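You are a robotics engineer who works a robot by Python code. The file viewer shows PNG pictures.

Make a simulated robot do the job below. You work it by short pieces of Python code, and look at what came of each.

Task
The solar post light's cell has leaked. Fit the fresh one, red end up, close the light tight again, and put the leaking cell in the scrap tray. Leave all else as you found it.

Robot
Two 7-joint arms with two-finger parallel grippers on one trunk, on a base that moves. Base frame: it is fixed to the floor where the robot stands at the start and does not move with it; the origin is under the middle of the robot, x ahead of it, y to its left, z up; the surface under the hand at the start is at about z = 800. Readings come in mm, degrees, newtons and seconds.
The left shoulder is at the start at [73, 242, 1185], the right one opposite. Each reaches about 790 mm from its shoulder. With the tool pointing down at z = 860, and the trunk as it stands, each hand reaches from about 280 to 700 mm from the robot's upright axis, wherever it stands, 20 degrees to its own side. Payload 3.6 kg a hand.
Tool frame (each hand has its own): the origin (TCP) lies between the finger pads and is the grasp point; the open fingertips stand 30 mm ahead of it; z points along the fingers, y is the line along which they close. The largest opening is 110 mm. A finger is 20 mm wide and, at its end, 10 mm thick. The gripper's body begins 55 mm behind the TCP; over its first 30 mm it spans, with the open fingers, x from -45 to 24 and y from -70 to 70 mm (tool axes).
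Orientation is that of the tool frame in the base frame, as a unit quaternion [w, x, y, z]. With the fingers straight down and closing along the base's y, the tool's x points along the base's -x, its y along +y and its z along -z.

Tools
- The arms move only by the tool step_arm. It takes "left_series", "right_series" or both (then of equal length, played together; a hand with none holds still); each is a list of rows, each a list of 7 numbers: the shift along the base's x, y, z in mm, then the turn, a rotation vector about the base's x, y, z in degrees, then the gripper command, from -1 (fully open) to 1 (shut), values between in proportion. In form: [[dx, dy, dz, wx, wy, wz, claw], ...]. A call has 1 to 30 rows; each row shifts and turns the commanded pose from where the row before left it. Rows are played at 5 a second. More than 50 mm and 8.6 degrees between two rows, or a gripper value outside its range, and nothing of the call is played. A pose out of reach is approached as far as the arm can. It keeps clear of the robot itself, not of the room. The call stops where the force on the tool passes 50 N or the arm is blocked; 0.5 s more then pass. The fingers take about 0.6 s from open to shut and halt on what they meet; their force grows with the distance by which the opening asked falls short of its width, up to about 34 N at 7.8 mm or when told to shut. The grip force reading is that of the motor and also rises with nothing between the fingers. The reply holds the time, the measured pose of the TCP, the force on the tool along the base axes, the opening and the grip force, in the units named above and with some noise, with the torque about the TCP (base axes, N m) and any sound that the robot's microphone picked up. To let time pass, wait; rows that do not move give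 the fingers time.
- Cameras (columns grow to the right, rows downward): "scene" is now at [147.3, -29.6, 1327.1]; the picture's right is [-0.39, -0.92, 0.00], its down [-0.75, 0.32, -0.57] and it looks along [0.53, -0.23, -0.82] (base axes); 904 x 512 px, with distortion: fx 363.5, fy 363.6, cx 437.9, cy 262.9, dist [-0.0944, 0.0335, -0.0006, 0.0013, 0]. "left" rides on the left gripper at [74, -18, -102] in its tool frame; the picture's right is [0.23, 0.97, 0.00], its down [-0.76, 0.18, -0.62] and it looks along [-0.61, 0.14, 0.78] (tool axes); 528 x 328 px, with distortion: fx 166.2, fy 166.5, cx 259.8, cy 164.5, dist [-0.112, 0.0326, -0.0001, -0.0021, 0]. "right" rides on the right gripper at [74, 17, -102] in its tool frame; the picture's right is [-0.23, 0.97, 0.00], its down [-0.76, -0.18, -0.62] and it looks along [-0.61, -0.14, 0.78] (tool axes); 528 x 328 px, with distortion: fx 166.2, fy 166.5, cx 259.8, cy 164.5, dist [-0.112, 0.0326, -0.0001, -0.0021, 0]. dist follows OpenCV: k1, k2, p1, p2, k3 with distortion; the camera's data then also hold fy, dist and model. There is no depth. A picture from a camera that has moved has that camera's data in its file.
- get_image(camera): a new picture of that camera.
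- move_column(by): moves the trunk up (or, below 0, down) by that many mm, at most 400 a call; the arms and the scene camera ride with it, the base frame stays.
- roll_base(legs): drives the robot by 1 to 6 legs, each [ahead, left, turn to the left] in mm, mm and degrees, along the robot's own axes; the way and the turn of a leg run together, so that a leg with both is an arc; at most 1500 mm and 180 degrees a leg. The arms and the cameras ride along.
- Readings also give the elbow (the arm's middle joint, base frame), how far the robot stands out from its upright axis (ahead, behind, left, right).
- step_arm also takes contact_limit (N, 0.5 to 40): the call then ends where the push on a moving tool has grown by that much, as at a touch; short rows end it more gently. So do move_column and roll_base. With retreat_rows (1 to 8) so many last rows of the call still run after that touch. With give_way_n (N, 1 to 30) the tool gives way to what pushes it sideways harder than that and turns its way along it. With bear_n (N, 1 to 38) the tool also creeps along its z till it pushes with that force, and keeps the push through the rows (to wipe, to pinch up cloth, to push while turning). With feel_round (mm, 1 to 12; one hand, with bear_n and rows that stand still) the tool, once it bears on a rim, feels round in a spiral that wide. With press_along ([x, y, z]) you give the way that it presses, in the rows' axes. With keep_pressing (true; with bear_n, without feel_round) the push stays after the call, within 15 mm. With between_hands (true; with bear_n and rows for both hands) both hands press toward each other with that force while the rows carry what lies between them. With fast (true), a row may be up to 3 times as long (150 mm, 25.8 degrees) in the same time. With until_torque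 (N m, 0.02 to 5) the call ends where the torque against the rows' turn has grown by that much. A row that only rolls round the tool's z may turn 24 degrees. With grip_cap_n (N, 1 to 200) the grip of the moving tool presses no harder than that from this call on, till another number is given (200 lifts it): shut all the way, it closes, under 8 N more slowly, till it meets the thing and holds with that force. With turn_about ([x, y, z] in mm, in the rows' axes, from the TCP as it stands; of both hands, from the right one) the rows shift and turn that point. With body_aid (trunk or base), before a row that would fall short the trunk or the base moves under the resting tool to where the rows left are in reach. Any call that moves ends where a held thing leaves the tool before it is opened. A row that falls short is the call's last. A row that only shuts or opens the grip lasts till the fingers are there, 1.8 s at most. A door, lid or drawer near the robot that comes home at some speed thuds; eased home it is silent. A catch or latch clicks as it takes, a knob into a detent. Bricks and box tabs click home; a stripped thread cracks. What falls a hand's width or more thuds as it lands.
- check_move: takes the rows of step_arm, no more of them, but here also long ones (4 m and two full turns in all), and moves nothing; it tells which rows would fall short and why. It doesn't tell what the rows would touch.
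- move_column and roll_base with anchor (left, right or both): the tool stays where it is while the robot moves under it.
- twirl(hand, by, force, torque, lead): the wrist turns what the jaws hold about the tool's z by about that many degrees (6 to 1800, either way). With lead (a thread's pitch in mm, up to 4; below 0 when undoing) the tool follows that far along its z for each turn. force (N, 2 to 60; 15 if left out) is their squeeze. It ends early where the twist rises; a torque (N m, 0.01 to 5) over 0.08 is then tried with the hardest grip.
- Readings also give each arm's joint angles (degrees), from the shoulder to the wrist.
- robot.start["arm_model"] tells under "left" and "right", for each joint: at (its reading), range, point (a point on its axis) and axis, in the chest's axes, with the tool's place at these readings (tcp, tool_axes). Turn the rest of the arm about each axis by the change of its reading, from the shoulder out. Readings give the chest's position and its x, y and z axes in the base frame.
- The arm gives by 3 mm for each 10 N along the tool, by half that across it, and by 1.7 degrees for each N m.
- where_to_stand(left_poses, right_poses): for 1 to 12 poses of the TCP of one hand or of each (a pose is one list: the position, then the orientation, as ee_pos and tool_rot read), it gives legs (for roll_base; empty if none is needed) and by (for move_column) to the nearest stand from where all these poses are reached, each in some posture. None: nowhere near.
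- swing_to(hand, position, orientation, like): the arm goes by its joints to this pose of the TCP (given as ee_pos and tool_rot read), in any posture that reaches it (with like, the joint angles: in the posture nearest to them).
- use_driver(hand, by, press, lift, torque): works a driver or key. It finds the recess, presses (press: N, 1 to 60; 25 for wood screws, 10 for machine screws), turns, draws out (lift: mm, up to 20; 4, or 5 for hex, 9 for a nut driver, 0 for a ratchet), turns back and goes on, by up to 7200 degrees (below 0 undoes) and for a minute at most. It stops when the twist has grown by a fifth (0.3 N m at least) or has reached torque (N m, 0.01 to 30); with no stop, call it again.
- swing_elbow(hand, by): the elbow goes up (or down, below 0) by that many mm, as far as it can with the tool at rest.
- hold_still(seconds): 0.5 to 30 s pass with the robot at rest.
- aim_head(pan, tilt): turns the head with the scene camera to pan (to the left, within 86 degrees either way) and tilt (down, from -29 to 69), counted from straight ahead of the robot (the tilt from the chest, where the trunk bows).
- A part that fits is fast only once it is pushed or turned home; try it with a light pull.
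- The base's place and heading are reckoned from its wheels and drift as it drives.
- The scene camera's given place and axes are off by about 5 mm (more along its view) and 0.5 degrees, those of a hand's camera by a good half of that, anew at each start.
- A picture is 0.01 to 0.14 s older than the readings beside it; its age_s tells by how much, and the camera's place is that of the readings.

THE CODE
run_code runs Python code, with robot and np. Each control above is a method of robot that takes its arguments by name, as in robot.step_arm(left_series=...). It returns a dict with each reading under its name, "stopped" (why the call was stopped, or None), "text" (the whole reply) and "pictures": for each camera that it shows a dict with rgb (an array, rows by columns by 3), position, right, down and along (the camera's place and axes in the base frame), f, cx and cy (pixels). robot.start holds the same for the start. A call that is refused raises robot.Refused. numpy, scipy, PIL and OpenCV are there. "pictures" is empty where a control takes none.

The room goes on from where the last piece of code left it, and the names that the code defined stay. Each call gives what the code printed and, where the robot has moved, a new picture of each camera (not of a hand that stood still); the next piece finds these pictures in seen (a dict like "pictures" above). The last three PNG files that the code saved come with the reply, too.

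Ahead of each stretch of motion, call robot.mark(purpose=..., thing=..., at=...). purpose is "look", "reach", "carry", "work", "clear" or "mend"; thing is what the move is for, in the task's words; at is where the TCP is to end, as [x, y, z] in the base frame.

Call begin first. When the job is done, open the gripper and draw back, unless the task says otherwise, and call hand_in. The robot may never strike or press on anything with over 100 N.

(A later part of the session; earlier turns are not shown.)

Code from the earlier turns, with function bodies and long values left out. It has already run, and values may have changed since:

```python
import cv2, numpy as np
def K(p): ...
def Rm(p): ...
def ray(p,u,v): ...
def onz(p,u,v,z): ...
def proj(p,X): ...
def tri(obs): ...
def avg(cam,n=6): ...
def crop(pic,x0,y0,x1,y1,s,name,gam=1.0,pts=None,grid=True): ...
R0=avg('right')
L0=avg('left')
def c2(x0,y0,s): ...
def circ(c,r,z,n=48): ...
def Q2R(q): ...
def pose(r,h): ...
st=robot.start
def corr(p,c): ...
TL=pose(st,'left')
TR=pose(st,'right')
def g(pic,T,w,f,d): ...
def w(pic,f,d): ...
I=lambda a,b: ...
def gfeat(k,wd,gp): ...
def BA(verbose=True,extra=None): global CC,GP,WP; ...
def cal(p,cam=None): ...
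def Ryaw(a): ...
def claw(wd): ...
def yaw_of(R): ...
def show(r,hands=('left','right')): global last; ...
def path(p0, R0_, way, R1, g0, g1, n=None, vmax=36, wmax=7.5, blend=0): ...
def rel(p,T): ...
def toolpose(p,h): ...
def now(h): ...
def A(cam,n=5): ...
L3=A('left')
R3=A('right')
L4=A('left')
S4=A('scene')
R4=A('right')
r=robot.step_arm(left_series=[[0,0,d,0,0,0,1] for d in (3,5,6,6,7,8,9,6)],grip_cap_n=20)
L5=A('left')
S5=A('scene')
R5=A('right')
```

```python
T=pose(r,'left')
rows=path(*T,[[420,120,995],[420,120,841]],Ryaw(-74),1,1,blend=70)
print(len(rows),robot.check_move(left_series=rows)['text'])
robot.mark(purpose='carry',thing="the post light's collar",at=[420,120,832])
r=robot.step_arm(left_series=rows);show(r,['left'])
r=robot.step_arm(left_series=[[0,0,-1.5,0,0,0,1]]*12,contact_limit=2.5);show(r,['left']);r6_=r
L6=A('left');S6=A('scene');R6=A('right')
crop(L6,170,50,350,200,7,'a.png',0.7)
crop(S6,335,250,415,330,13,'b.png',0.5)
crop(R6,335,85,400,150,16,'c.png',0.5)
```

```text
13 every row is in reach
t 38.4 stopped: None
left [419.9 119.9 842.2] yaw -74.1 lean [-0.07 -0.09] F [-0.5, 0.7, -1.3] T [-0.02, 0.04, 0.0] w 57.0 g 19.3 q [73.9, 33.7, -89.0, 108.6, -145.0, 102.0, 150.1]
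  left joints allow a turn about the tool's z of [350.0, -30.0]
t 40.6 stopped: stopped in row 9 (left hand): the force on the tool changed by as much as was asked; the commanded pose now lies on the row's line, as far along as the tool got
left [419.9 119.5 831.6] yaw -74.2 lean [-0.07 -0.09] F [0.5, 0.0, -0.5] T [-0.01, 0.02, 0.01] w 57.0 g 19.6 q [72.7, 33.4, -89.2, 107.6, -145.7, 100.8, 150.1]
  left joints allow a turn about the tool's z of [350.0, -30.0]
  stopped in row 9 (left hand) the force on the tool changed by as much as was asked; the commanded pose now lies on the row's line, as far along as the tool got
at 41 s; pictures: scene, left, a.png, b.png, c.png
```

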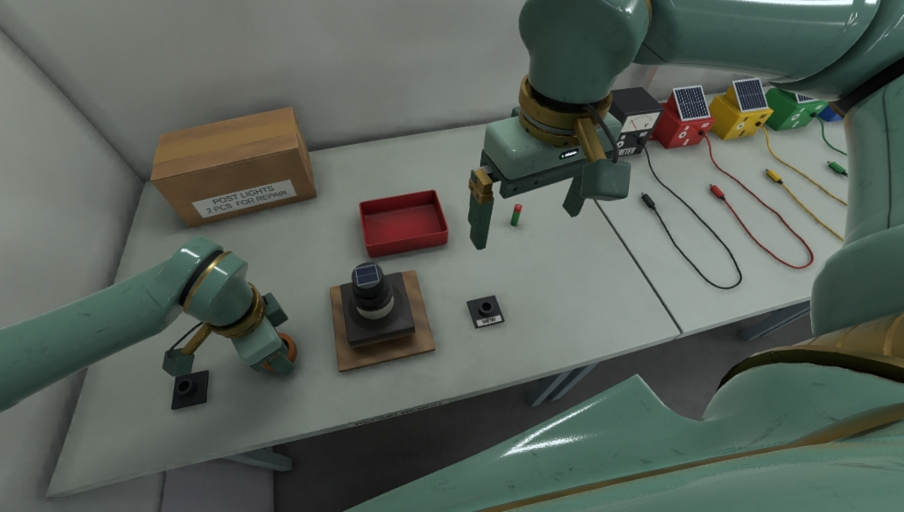

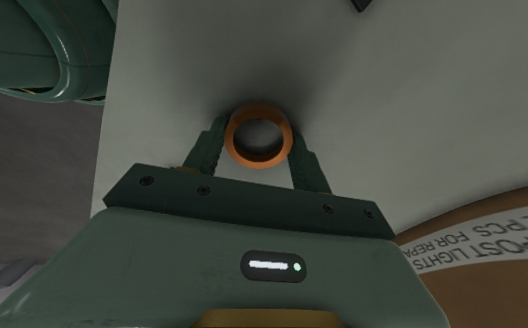

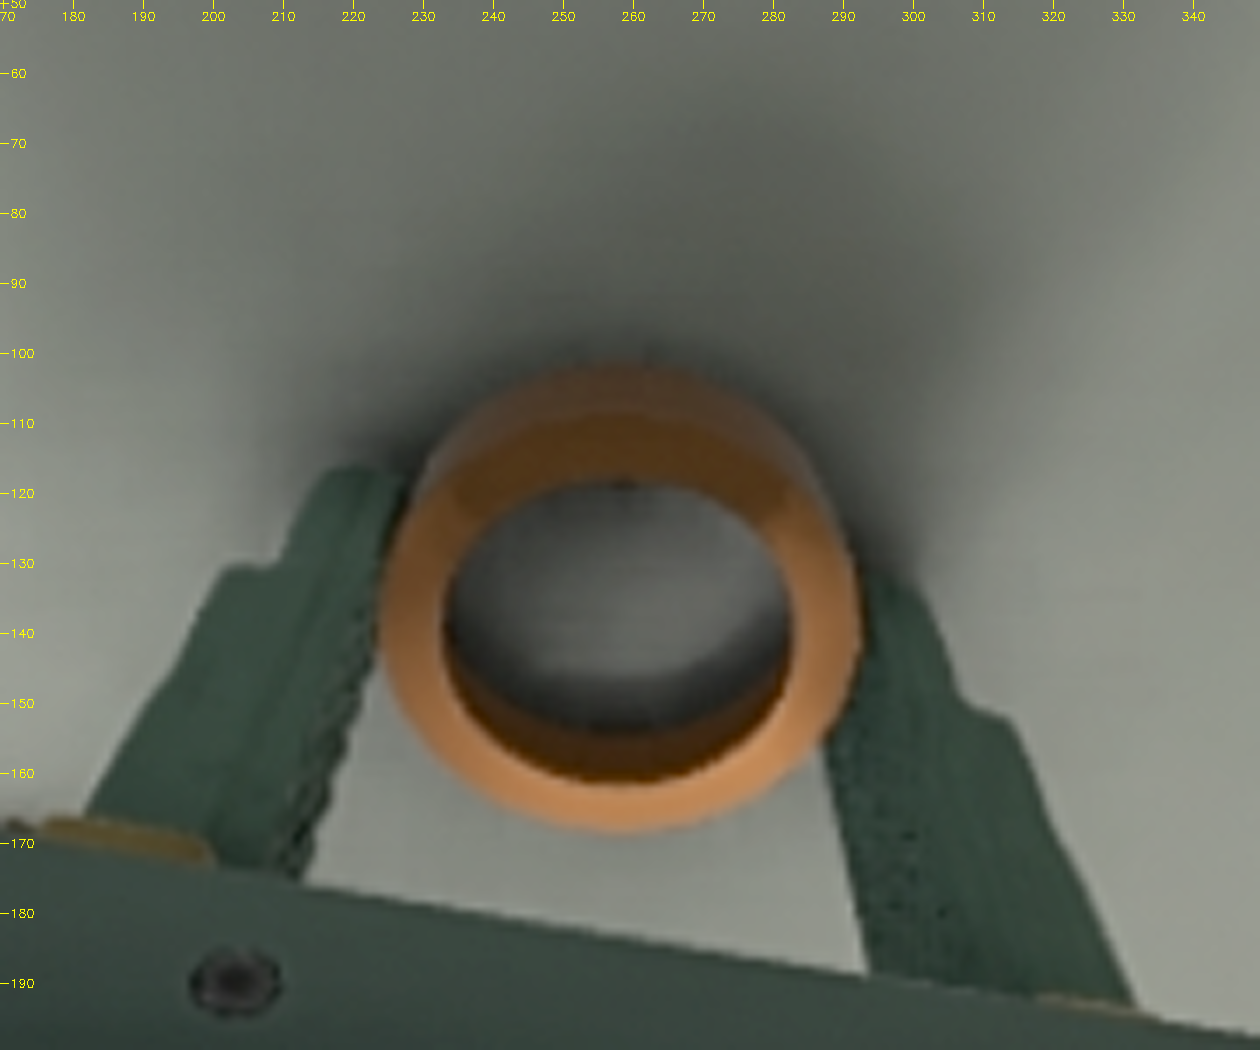

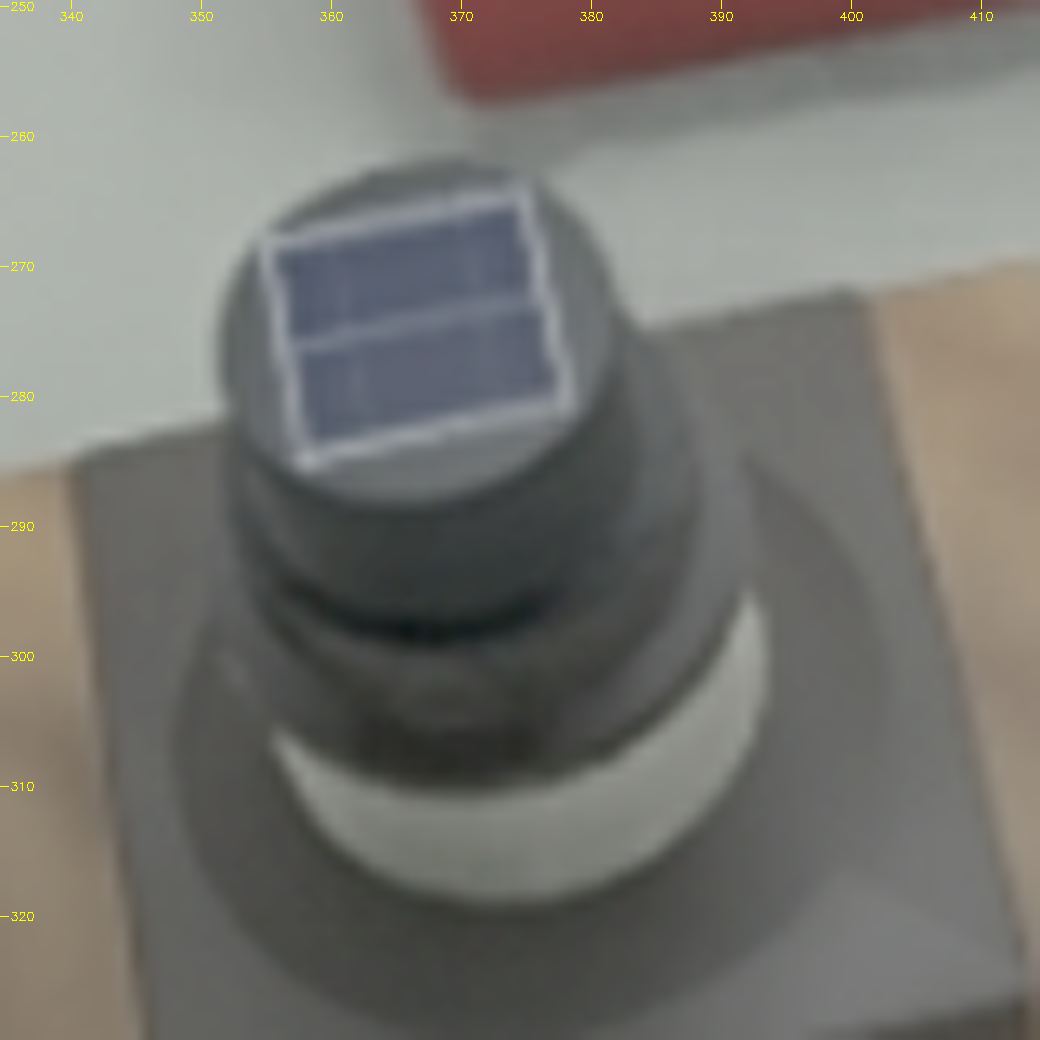

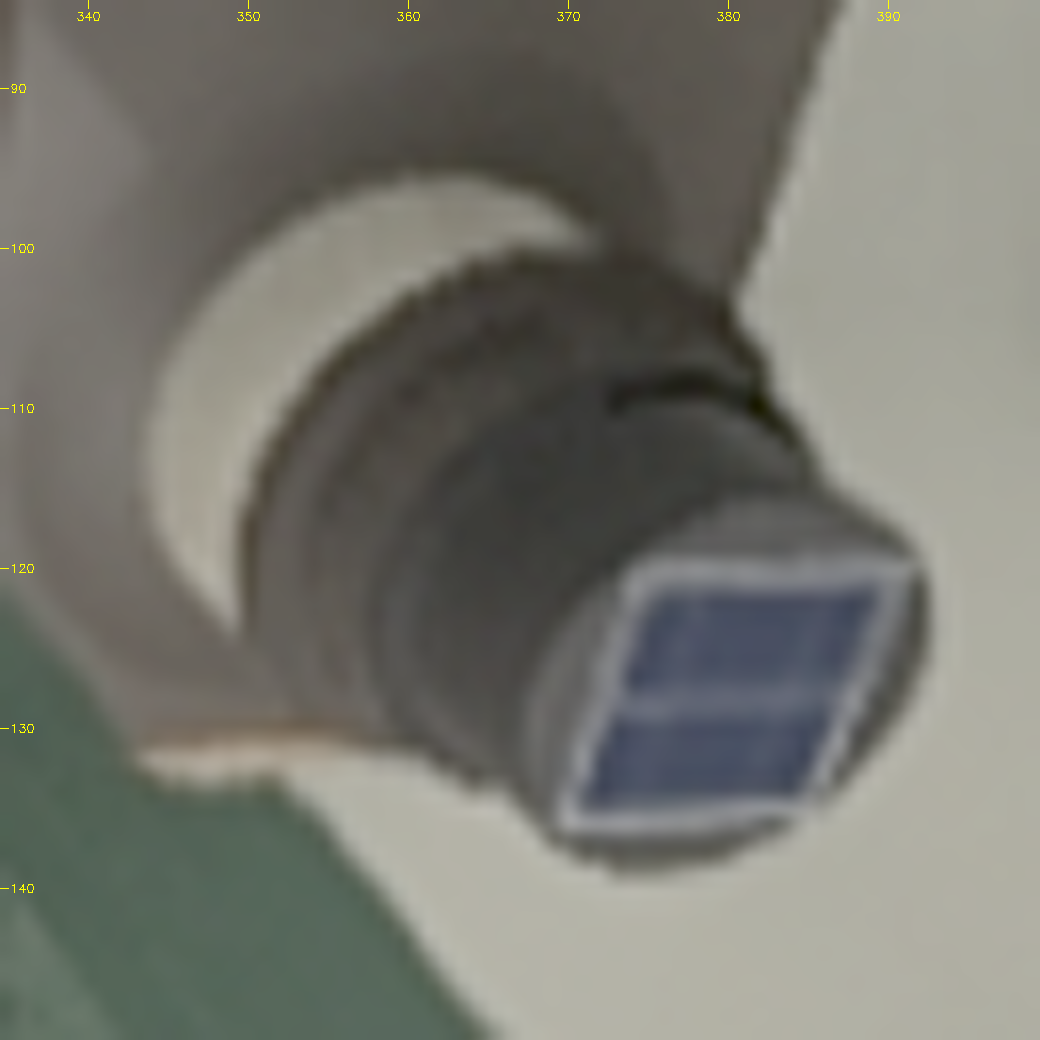

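```python
T=pose(r,'left');COLLAR=T[0].copy()
robot.mark(purpose='clear',thing="the post light's collar",at=list(T[0]))
r=robot.step_arm(left_series=[[0,0,0,0,0,0,claw(72)]])
tgt=[416.4,-46.4,941.5]
robot.mark(purpose='reach',thing="the post light's solar head",at=tgt)
rows=path(*T,[[420,119.5,1005],[416.4,-46.4,1005],tgt],Ryaw(-74),claw(72),claw(64),blend=40)
r=robot.step_arm(left_series=rows);show(r,['left']);r7=r
# hand cameras in their tool frames
def incam(h):
    p=cal(L0 if h=='left' else R0);T=TL if h=='left' else TR
    return T[1].T@(p['position']-T[0]),T[1].T@Rm(p).T
HC={h:incam(h) for h in('left','right')}
def at(p,T=None):
    t,M=HC[p['cam']]
    if T is None: T=(np.zeros(3),np.eye(3))
    q=dict(p);q['position']=T[0]+T[1]@t;q['right'],q['down'],q['along']=(T[1]@M).T;return q
L7=A('left');S7=A('scene')
pts=np.vstack([circ([0,0],20.3,9),circ([0,0],20.3,36),circ([0,0],28,86)])
crop(L7,200,70,320,180,9,'a.png',0.5,proj(at(L7),pts))
pts=np.vstack([circ([0,0],21.5,15),circ([0,0],29.3,15),circ([0,0],29.3,32)])
crop(L5,200,70,320,180,9,'b.png',0.5,proj(at(L5),pts))
```

```text
t 44.7 stopped: None
left [414.2 -46.  940.3] yaw -74.0 lean [0.23 0.11] F [-0.8, 0.1, 0.6] T [0.02, 0.01, 0.0] w 65.5 g 0.0 q [85.8, 5.2, -86.2, 94.6, -140.4, 114.7, 156.6]
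  left joints allow a turn about the tool's z of [340.0, -30.0]
at 45 s; pictures: scene, left, a.png, b.png
```

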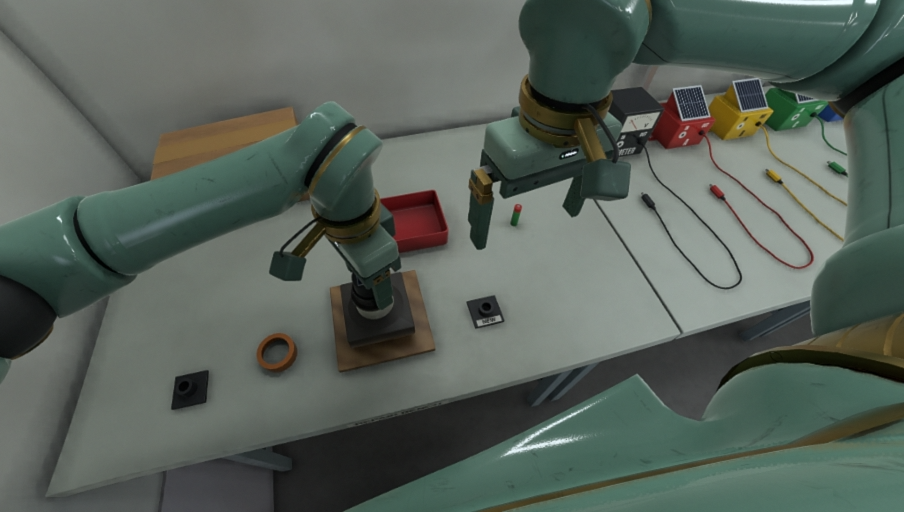

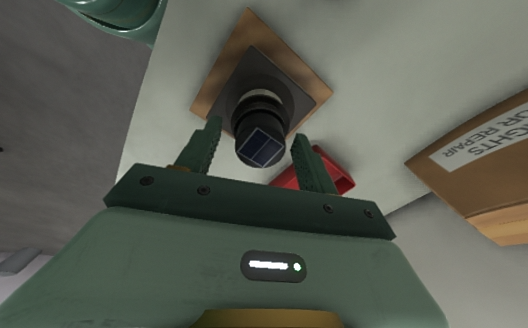

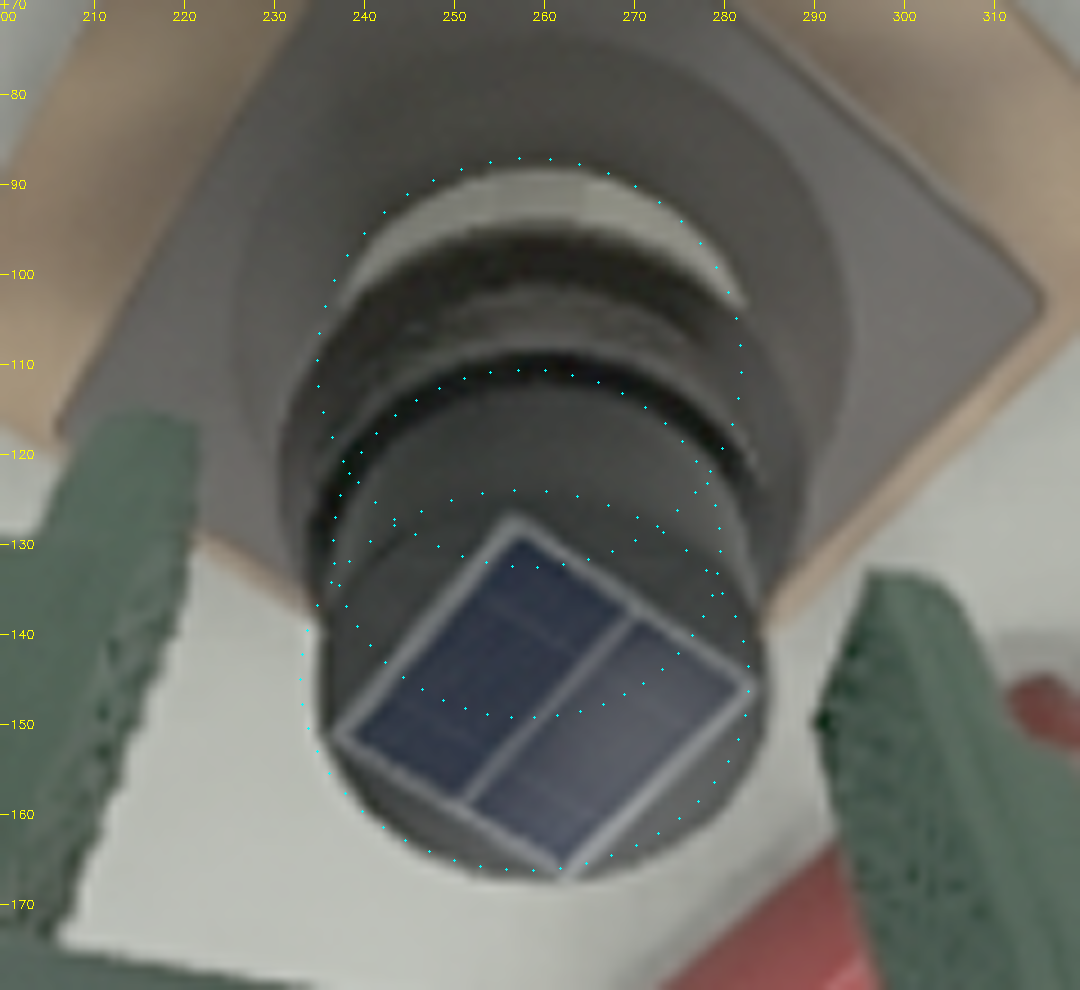

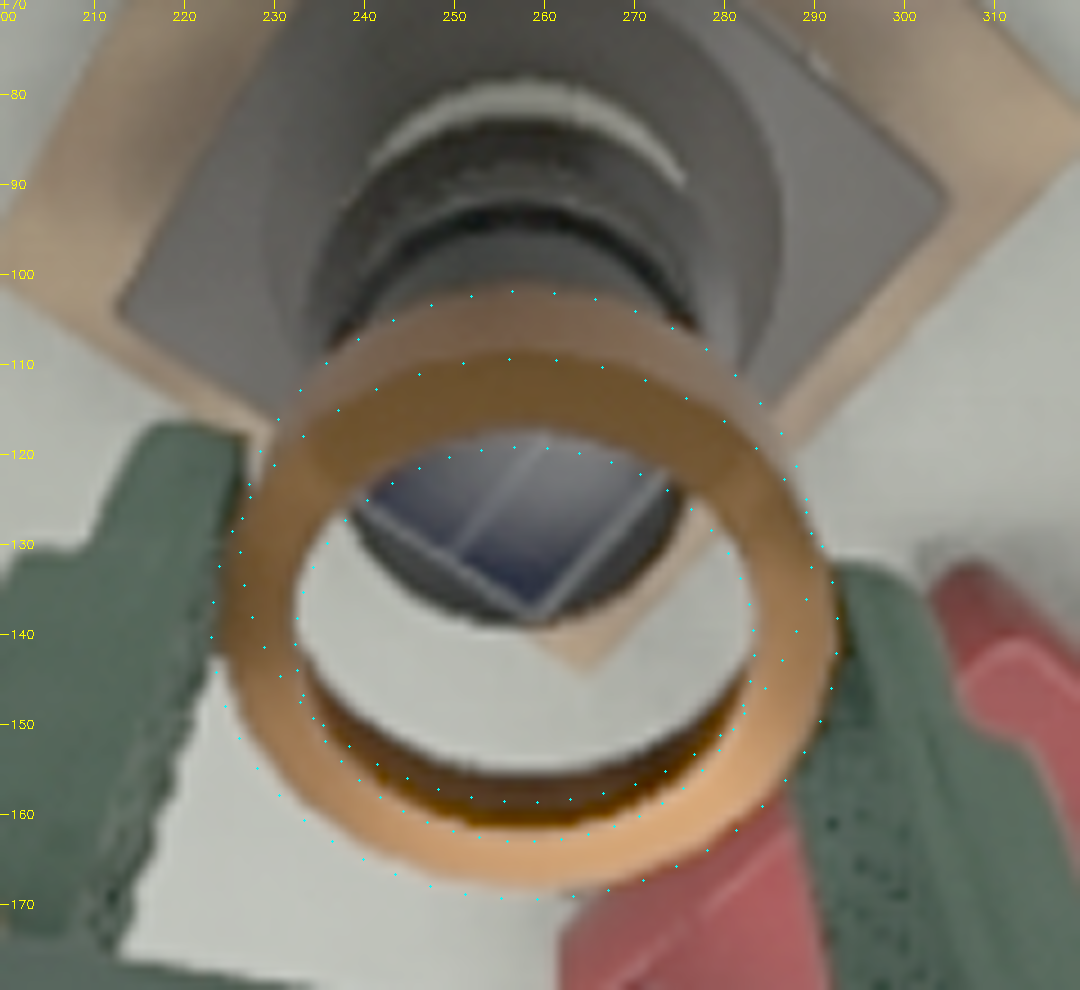

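```python
robot.mark(purpose='reach',thing="the post light's solar head",at=[416.1,-46.2,940.5])
r=robot.step_arm(left_series=[[1.8,-0.2,0,0,0,0,claw(52)],[0,0,0,0,0,0,1]],grip_cap_n=25);show(r,['left']);r8=r
L8=A('left')
robot.mark(purpose='carry',thing="the post light's solar head",at=[416.1,-46.2,985])
r=robot.step_arm(left_series=[[0,0,d,0,0,0,1] for d in (2,3,5,5,5,5,5,5,5,5)],contact_limit=15);show(r,['left']);r9=r
L9=A('left');S9=A('scene');R9=A('right')
crop(L9,200,70,320,180,9,'a.png',0.5)
crop(S9,320,230,430,350,9,'b.png',0.5)
crop(R9,320,75,440,175,9,'c.png',0.5)
```

```text
t 46.2 stopped: None
left [415.7 -46.2 941.5] yaw -74.0 lean [-0.02  0.16] F [-0.3, -0.4, 1.4] T [0.0, 0.02, 0.01] w 41.2 g 20.2 q [86.0, 5.1, -86.1, 94.0, -140.2, 114.7, 156.1]
  left joints allow a turn about the tool's z of [340.0, -30.0]
t 48.6 stopped: None
left [418.5 -44.7 988.1] yaw -74.0 lean [-0.02  0.16] F [1.1, 0.3, 0.8] T [-0.03, 0.0, -0.03] w 41.2 g 20.1 q [91.2, 5.1, -83.6, 94.7, -136.9, 118.7, 154.6]
  left joints allow a turn about the tool's z of [340.0, -30.0]
at 49 s; pictures: scene, left, a.png, b.png, c.png
```

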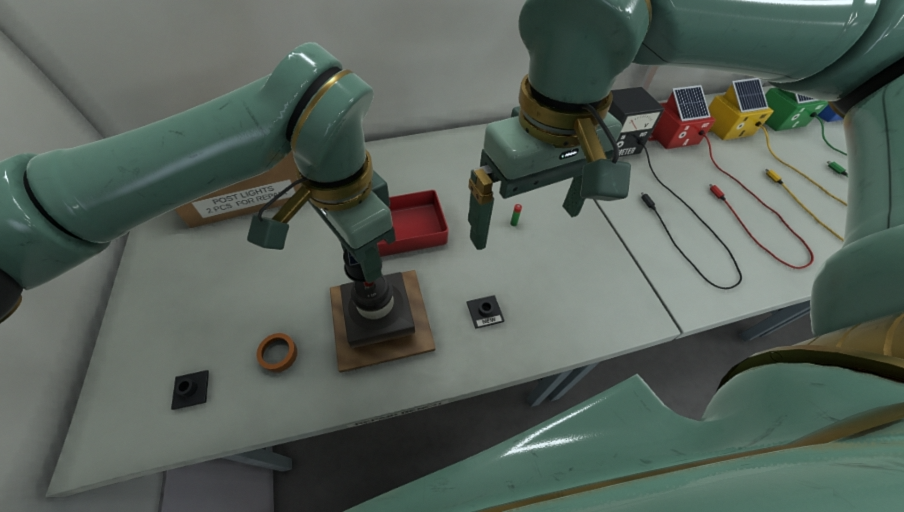

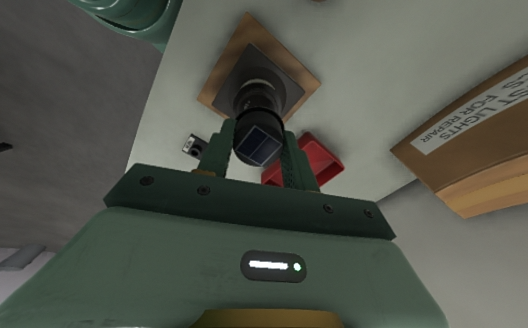

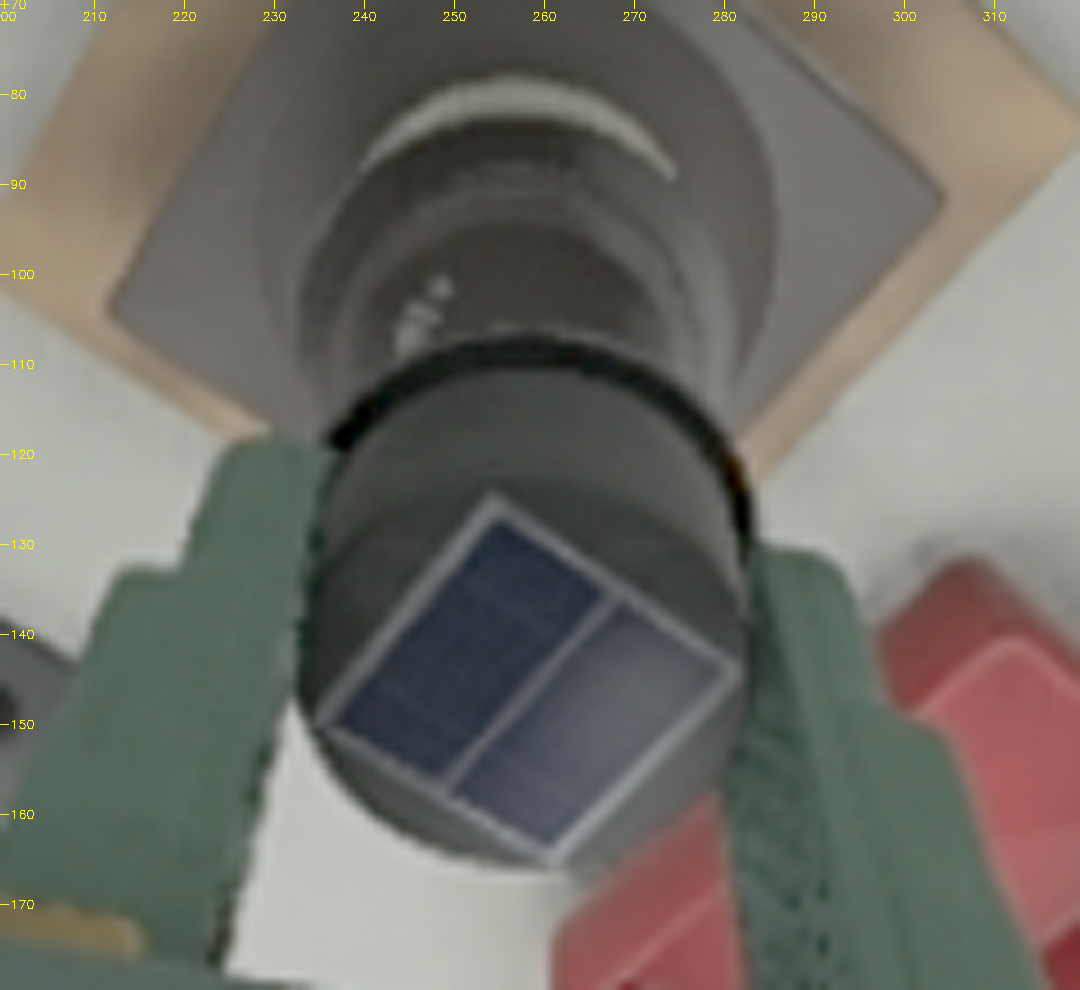

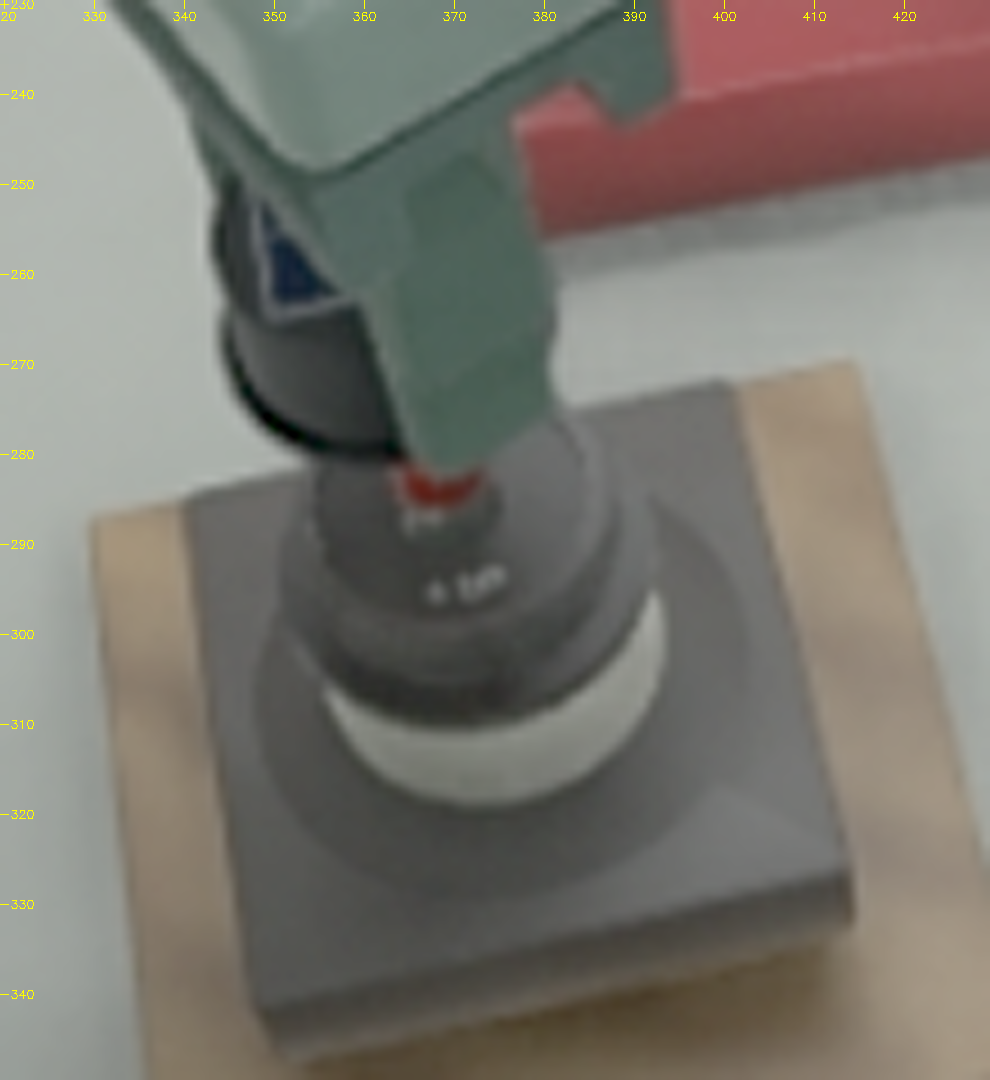

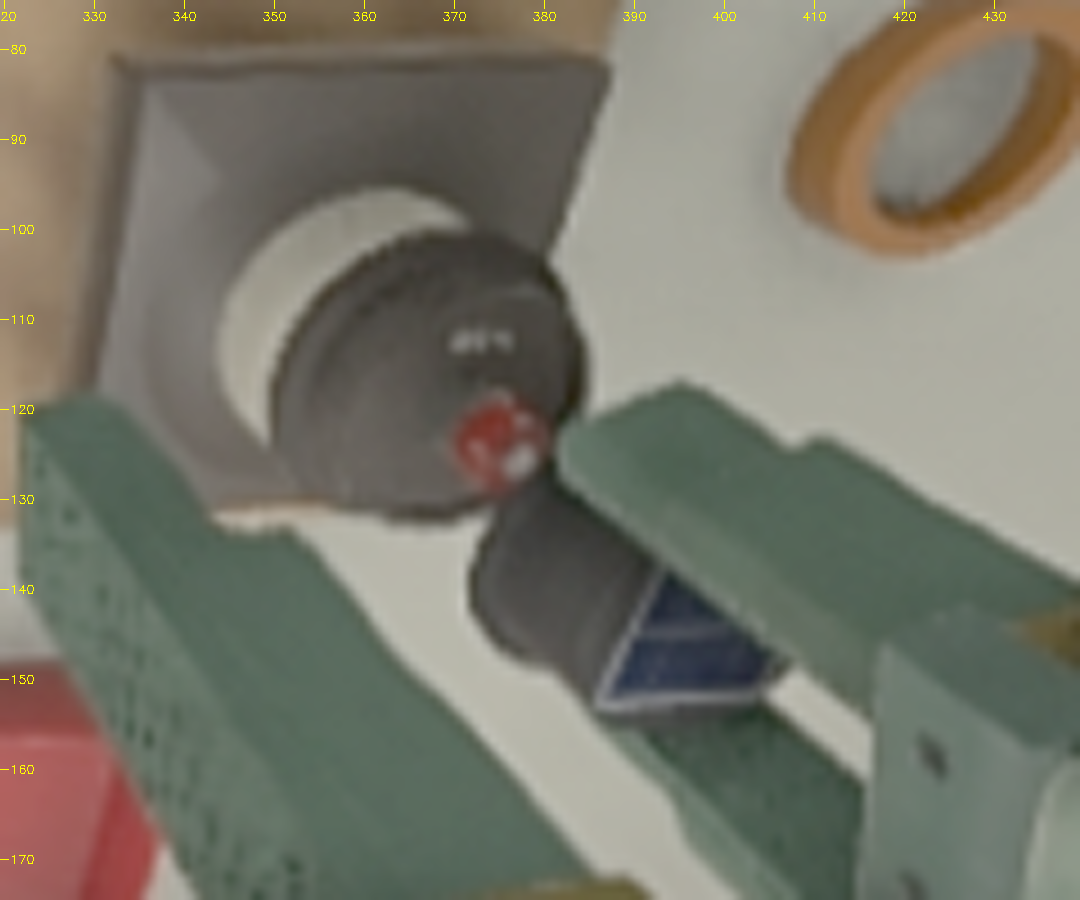

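```python
TLn=pose(r,'left');TRn=pose(r,'right')
lr=path(*TLn,[[420,150,992]],Ryaw(-74),1,1,n=9);lr+= [[0,0,0,0,0,0,1]]*2
rr=path(*TRn,[[416,-47.5,1010],[416,-47.5,968]],Ryaw(-18),-1,claw(40),n=11,blend=45)
print(robot.check_move(left_series=lr,right_series=rr)['text'])
robot.mark(purpose='reach',thing="the leaking cell",at=[416,-47.5,968])
r=robot.step_arm(left_series=lr,right_series=rr);show(r);r10=r
S10=A('scene');R10=A('right')
crop(R10,210,75,310,175,11,'a.png',0.5)
crop(S10,335,245,415,325,13,'b.png',0.5)
```

```text
every row is in reach
t 50.9 stopped: stopped in row 10 (left hand): the arm was blocked (forearm on something outside); the commanded pose is now the measured one
left [417.3 133.4 991.9] yaw -74.1 lean [ 0.09 -0.07] F [-0.4, 0.4, -0.1] T [0.02, -0.01, 0.0] w 41.2 g 21.0 q [90.9, 37.9, -82.1, 117.5, -133.2, 117.4, 145.4]
right [ 407.3  -64.2 1014.7] yaw -13.7 lean [-0.15 -0.33] F [0.2, 0.3, 0.4] T [-0.04, -0.04, 0.04] w 40.0 g 0.1 q [95.8, 25.0, -83.8, 113.0, -130.0, 118.2, -118.3]
  left joints allow a turn about the tool's z of [330.0, -50.0]
  right joints allow a turn about the tool's z of [310.0, -60.0]
  the left forearm leant on something, up to 17 N 
  stops so far 1
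  stopped in row 10 (left hand) the arm was blocked (forearm on something outside); the commanded pose is now the measured one
at 51 s; pictures: scene, right, left, a.png, b.png
```

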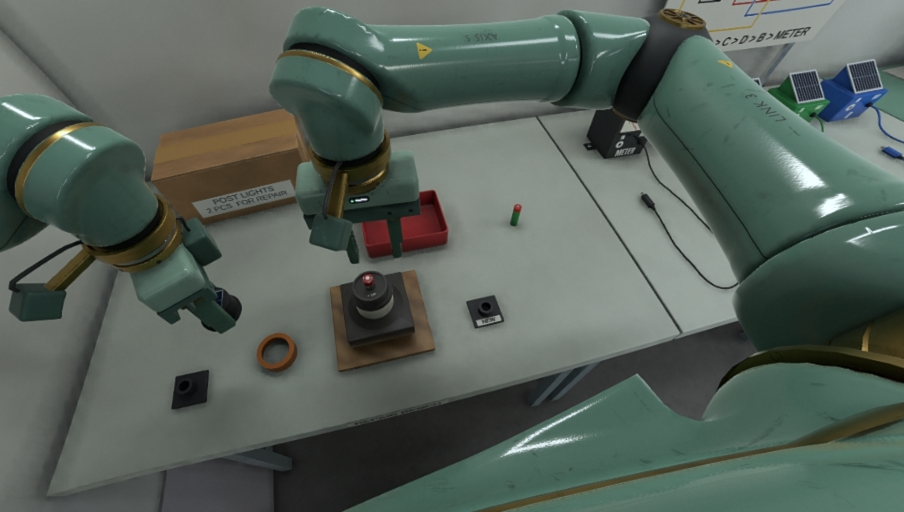

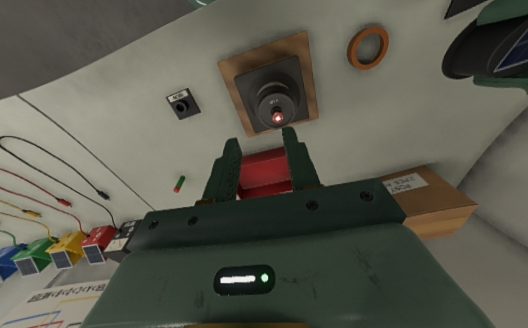

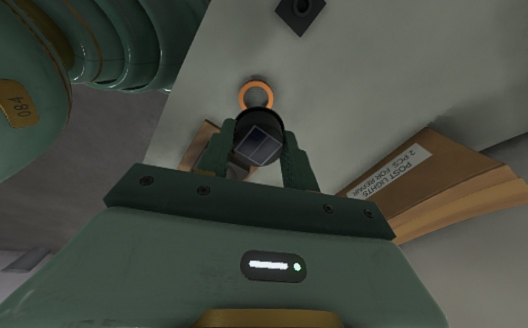

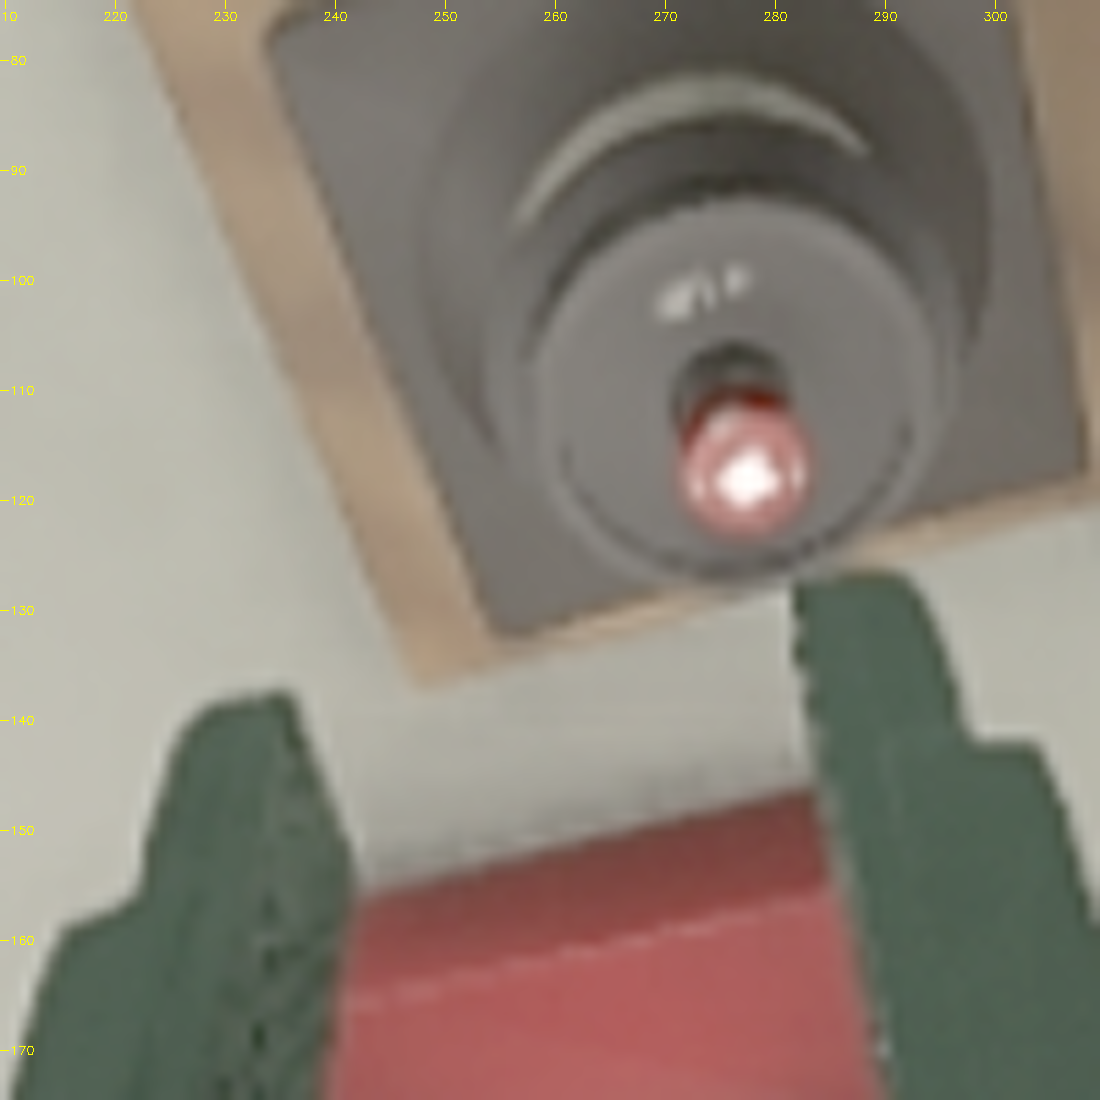

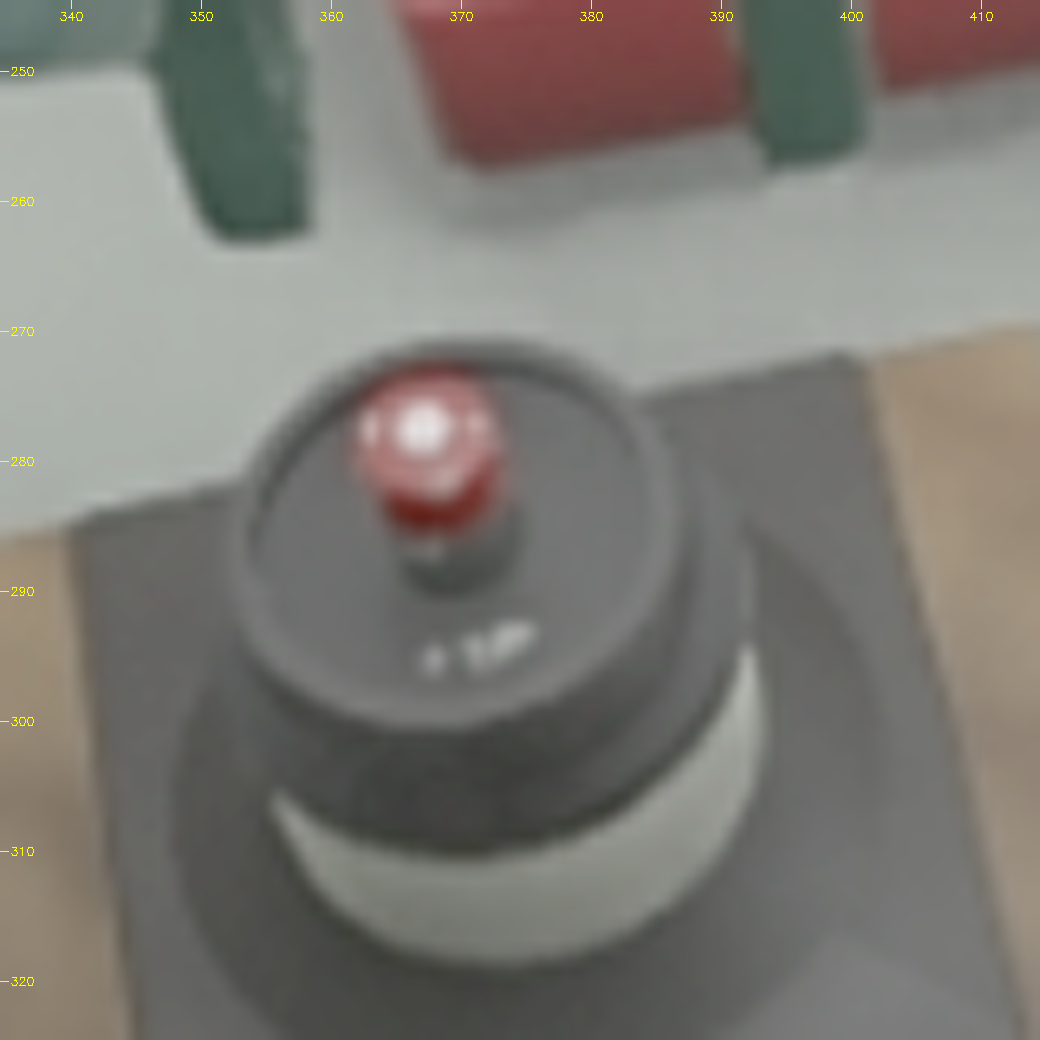

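```python
print(r['text'])
for uv in [(46,496),(100,335),(140,200),(682,334),(537,117),(310,151)]: print(uv,onz(cal(S6),*uv,798))
print('elbows',st['left_elbow'],r6_['left_elbow'],r9['left_elbow'],r['left_elbow'])
print('out',st['stands out'],r6_['stands out'],r['stands out'])
print('L0 table corner',onz(cal(L0),403,123,798),onz(cal(L0),356,173,798), 'floor line',onz(cal(L0),312,72,0),onz(cal(L0),352,1,0))
```

```text
time_s: 50.9
left_ee_pos: [417.3, 133.4, 991.9]
left_tool_rot: [0.001, 0.602, 0.798, 0.0]
left_ft_force: [-0.4, 0.4, -0.1]
left_wrist_torque: [0.02, -0.01, 0.0]
left_width: 41.2
left_grasp_force: 21.0
left_joint angles: [90.9, 37.9, -82.1, 117.5, -133.2, 117.4, 145.4]
left_elbow: [335.1, 410.6, 1152.5]
right_ee_pos: [407.3, -64.2, 1014.7]
right_tool_rot: [-0.001, 0.119, 0.993, -0.003]
right_ft_force: [0.2, 0.3, 0.4]
right_wrist_torque: [-0.04, -0.04, 0.04]
right_width: 40.0
right_grasp_force: 0.1
right_joint angles: [95.8, 25.0, -83.8, 113.0, -130.0, 118.2, -118.3]
right_elbow: [367.6, -347.7, 1176.3]
left joints allow a turn about the tool's z of: [330.0, -50.0]
right joints allow a turn about the tool's z of: [310.0, -60.0]
the left forearm leant on something, up to 17 N
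trunk travel left (down, up): [-302.0, 461.0]
robot x, y, heading: [-0.3, -1.3, -0.0]
stands out: [478.0, 270.0, 474.0, 407.0]
chest position: [53.2, 0.0, 1188.8]
chest axes: [[0.9893, 0.0004, -0.1456], [-0.0003, 1.0, 0.0006], [0.1456, -0.0005, 0.9893]]
head pan, tilt: [-23.3, 55.0]
stops so far: 1
stopped in row 10 (left hand): the arm was blocked (forearm on something outside); the commanded pose is now the measured one
(46, 496) [345.31 440.5  798.  ]
(100, 335) [571.8  401.63 798.  ]
(140, 200) [891.74 352.07 798.  ]
(682, 334) [ 191.14 -491.41  798.  ]
(537, 117) [ 797.04 -592.49  798.  ]
(310, 151) [892.8  -29.87 798.  ]
elbows [356.2, 368.0, 1209.6] [320.2, 392.0, 1065.5] [382.6, 238.8, 1149.8] [335.1, 410.6, 1152.5]
out [427.0, 270.0, 427.0, 561.0] [480.0, 270.0, 448.0, 561.0] [478.0, 270.0, 474.0, 407.0]
L0 table corner [342.57 441.07 798.  ] [515.6  415.08 798.  ] floor line [369.36 428.72   0.  ] [ -5.5 502.2   0. ]
at 51 s; pictures: none, as the robot has not moved
```

```python
T10=pose(r10,'right');P10=at(R10,T10)
f=c2(210,75,11);fs=c2(335,245,13);f9=c2(320,75,9)
P9=at(R9,pose(r9,'right'))
print('button',tri([(P10,*f(746,481)),(cal(S10),*fs(423,428)),(P9,*f9(520,461))]))
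print('plus',tri([(P10,*f(736,281)),(cal(S10),*fs(433,660)),(P9,*f9(506,339))]))
print('rim centre',tri([(P10,*f(737,398)),(cal(S10),*fs(456,531))]))
print(toolpose(R10,'right')[0],T10[0])
C=[416.0,-47.8]
pts=np.vstack([circ(C,24,905),circ(C,7.2,903,16),circ(C,7.2,923,16),circ(C,28,855)])
crop(R10,240,75,310,145,15,'a.png',0.6,proj(P10,pts))
crop(S10,335,255,405,325,15,'b.png',0.6,proj(cal(S10),pts))
```

```text
button (array([417.31, -47.16, 925.17]), [array([-0., -1.]), array([ 0.1, -0.2]), array([-0.1,  0.6])])
plus (array([403.6 , -40.44, 903.55]), [array([ 0.1, -0.8]), array([ 0.1, -0.3]), array([-0.2,  0.4])])
rim centre (array([417.92, -46.95, 902.85]), [array([-0.2,  0.1]), array([-0.2,  0.1])])
[ 403.05  -64.13 1013.06] [ 407.3  -64.2 1014.7]
at 51 s; pictures: a.png, b.png
```

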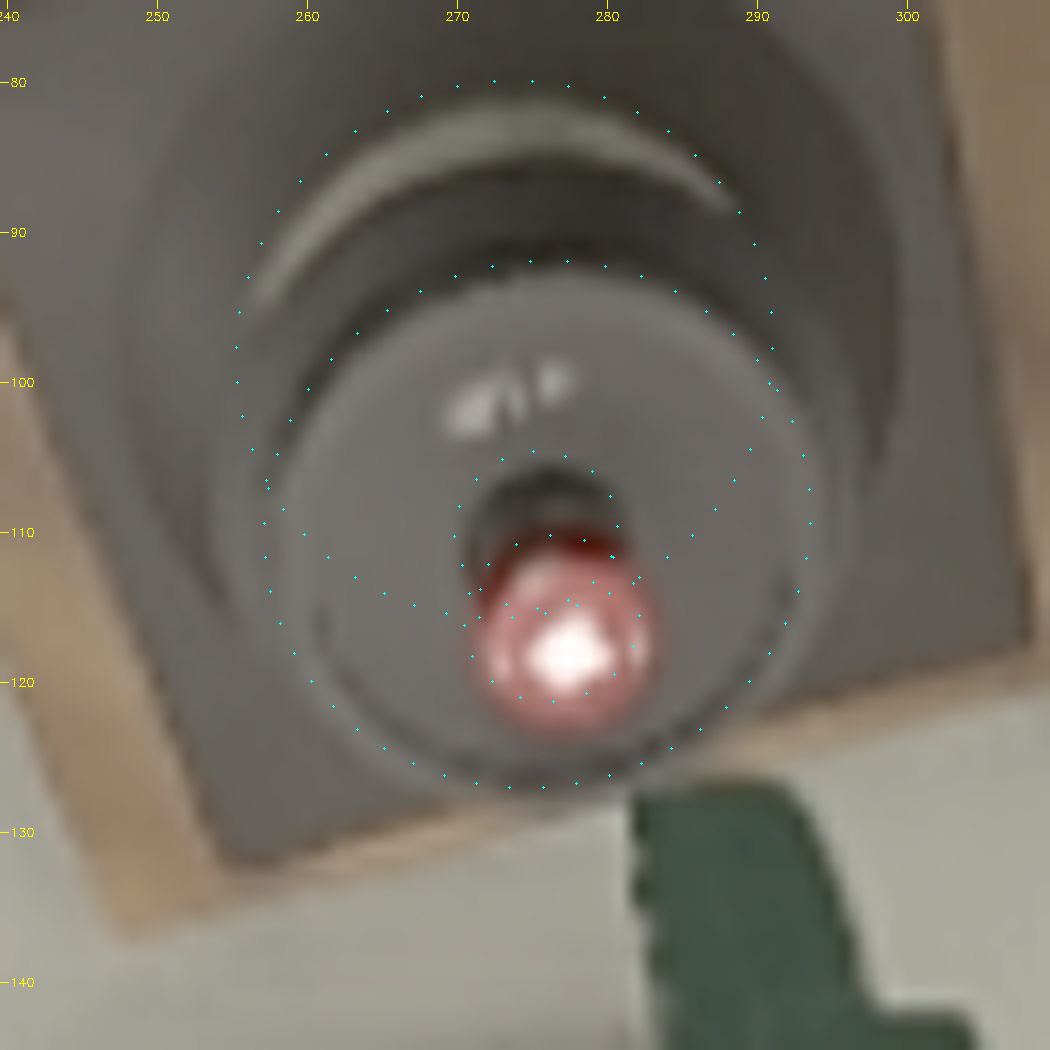

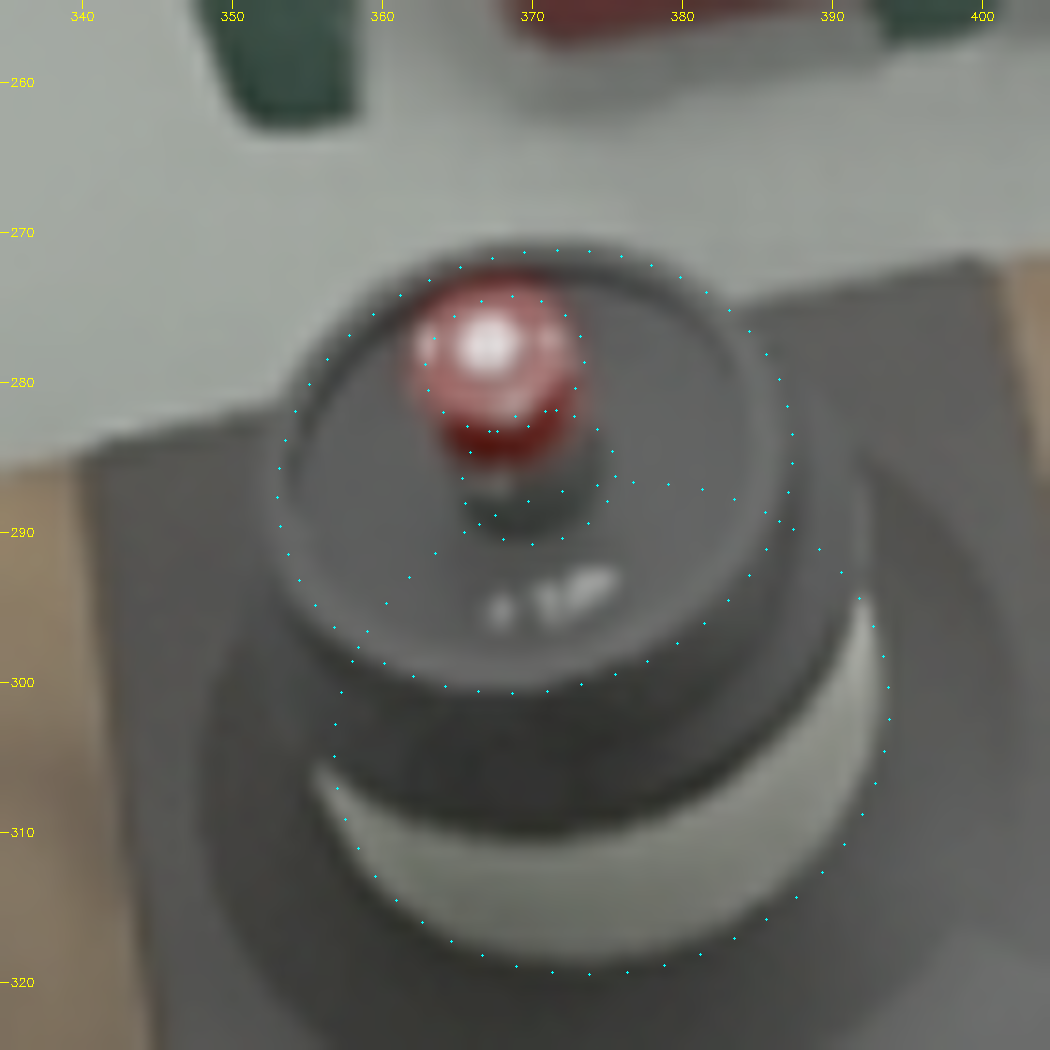

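```python
TLn=pose(r,'left');TRn=pose(r,'right')
robot.mark(purpose='mend',thing="left forearm off the wall, holding the solar head",at=[455,118,992])
r=robot.step_arm(left_series=path(*TLn,[[455,118,992]],Ryaw(-74),1,1,n=3));show(r);print(r['left_elbow'],r['stands out'])
if r['stopped'] is None:
    TRn=pose(r,'right');tgt=[417.5,-47,939.5]
    rr=path(*TRn,[[417.5,-47,985],tgt],Ryaw(-18),claw(40),claw(34),n=6,blend=20)
    print(robot.check_move(right_series=rr)['text'])
    robot.mark(purpose='reach',thing="the leaking cell",at=tgt)
    r=robot.step_arm(right_series=rr);show(r);r11=r
    S11=A('scene');R11=A('right')
    pts=np.vstack([circ([0,0],24,34.5),circ([0,0],7.2,36.5,16),circ([0,0],7.2,16,16)])
    crop(R11,215,90,305,170,12,'a.png',0.5,proj(at(R11),pts))
    crop(S11,335,245,415,325,13,'b.png',0.5)
```

```text
t 52.0 stopped: None
left [455.4 119.1 991.5] yaw -74.1 lean [ 0.09 -0.07] F [0.3, -0.1, -0.1] T [0.0, 0.0, 0.01] w 41.2 g 20.9 q [92.1, 33.0, -83.0, 107.5, -132.9, 116.5, 141.0]
right [ 408.3  -63.1 1013.5] yaw -13.6 lean [-0.15 -0.33] F [0.2, 0.6, 0.3] T [-0.04, 0.03, 0.03] w 40.0 g 0.0 q [95.8, 25.0, -83.8, 113.0, -130.0, 118.3, -118.4]
  left joints allow a turn about the tool's z of [320.0, -50.0]
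  the left forearm leant on something, up to 7 N 
  stops so far 1
[347.9, 387.5, 1158.1] [517.0, 270.0, 450.0, 406.0]
every row is in reach
t 53.7 stopped: None
left [455.3 119.2 991.5] yaw -74.1 lean [ 0.09 -0.07] F [-0.5, -0.1, -0.4] T [0.02, 0.02, 0.0] w 41.2 g 20.9 q [92.1, 33.0, -83.0, 107.6, -132.9, 116.5, 141.0]
right [419.4 -45.9 938.4] yaw -18.3 lean [0.24 0.08] F [1.0, 0.0, 0.3] T [0.0, 0.02, -0.03] w 34.2 g 0.1 q [86.8, 22.0, -87.4, 108.2, -137.4, 111.8, -112.4]
  right joints allow a turn about the tool's z of [300.0, -70.0]
  stops so far 1
at 54 s; pictures: scene, right, left, a.png, b.png
```

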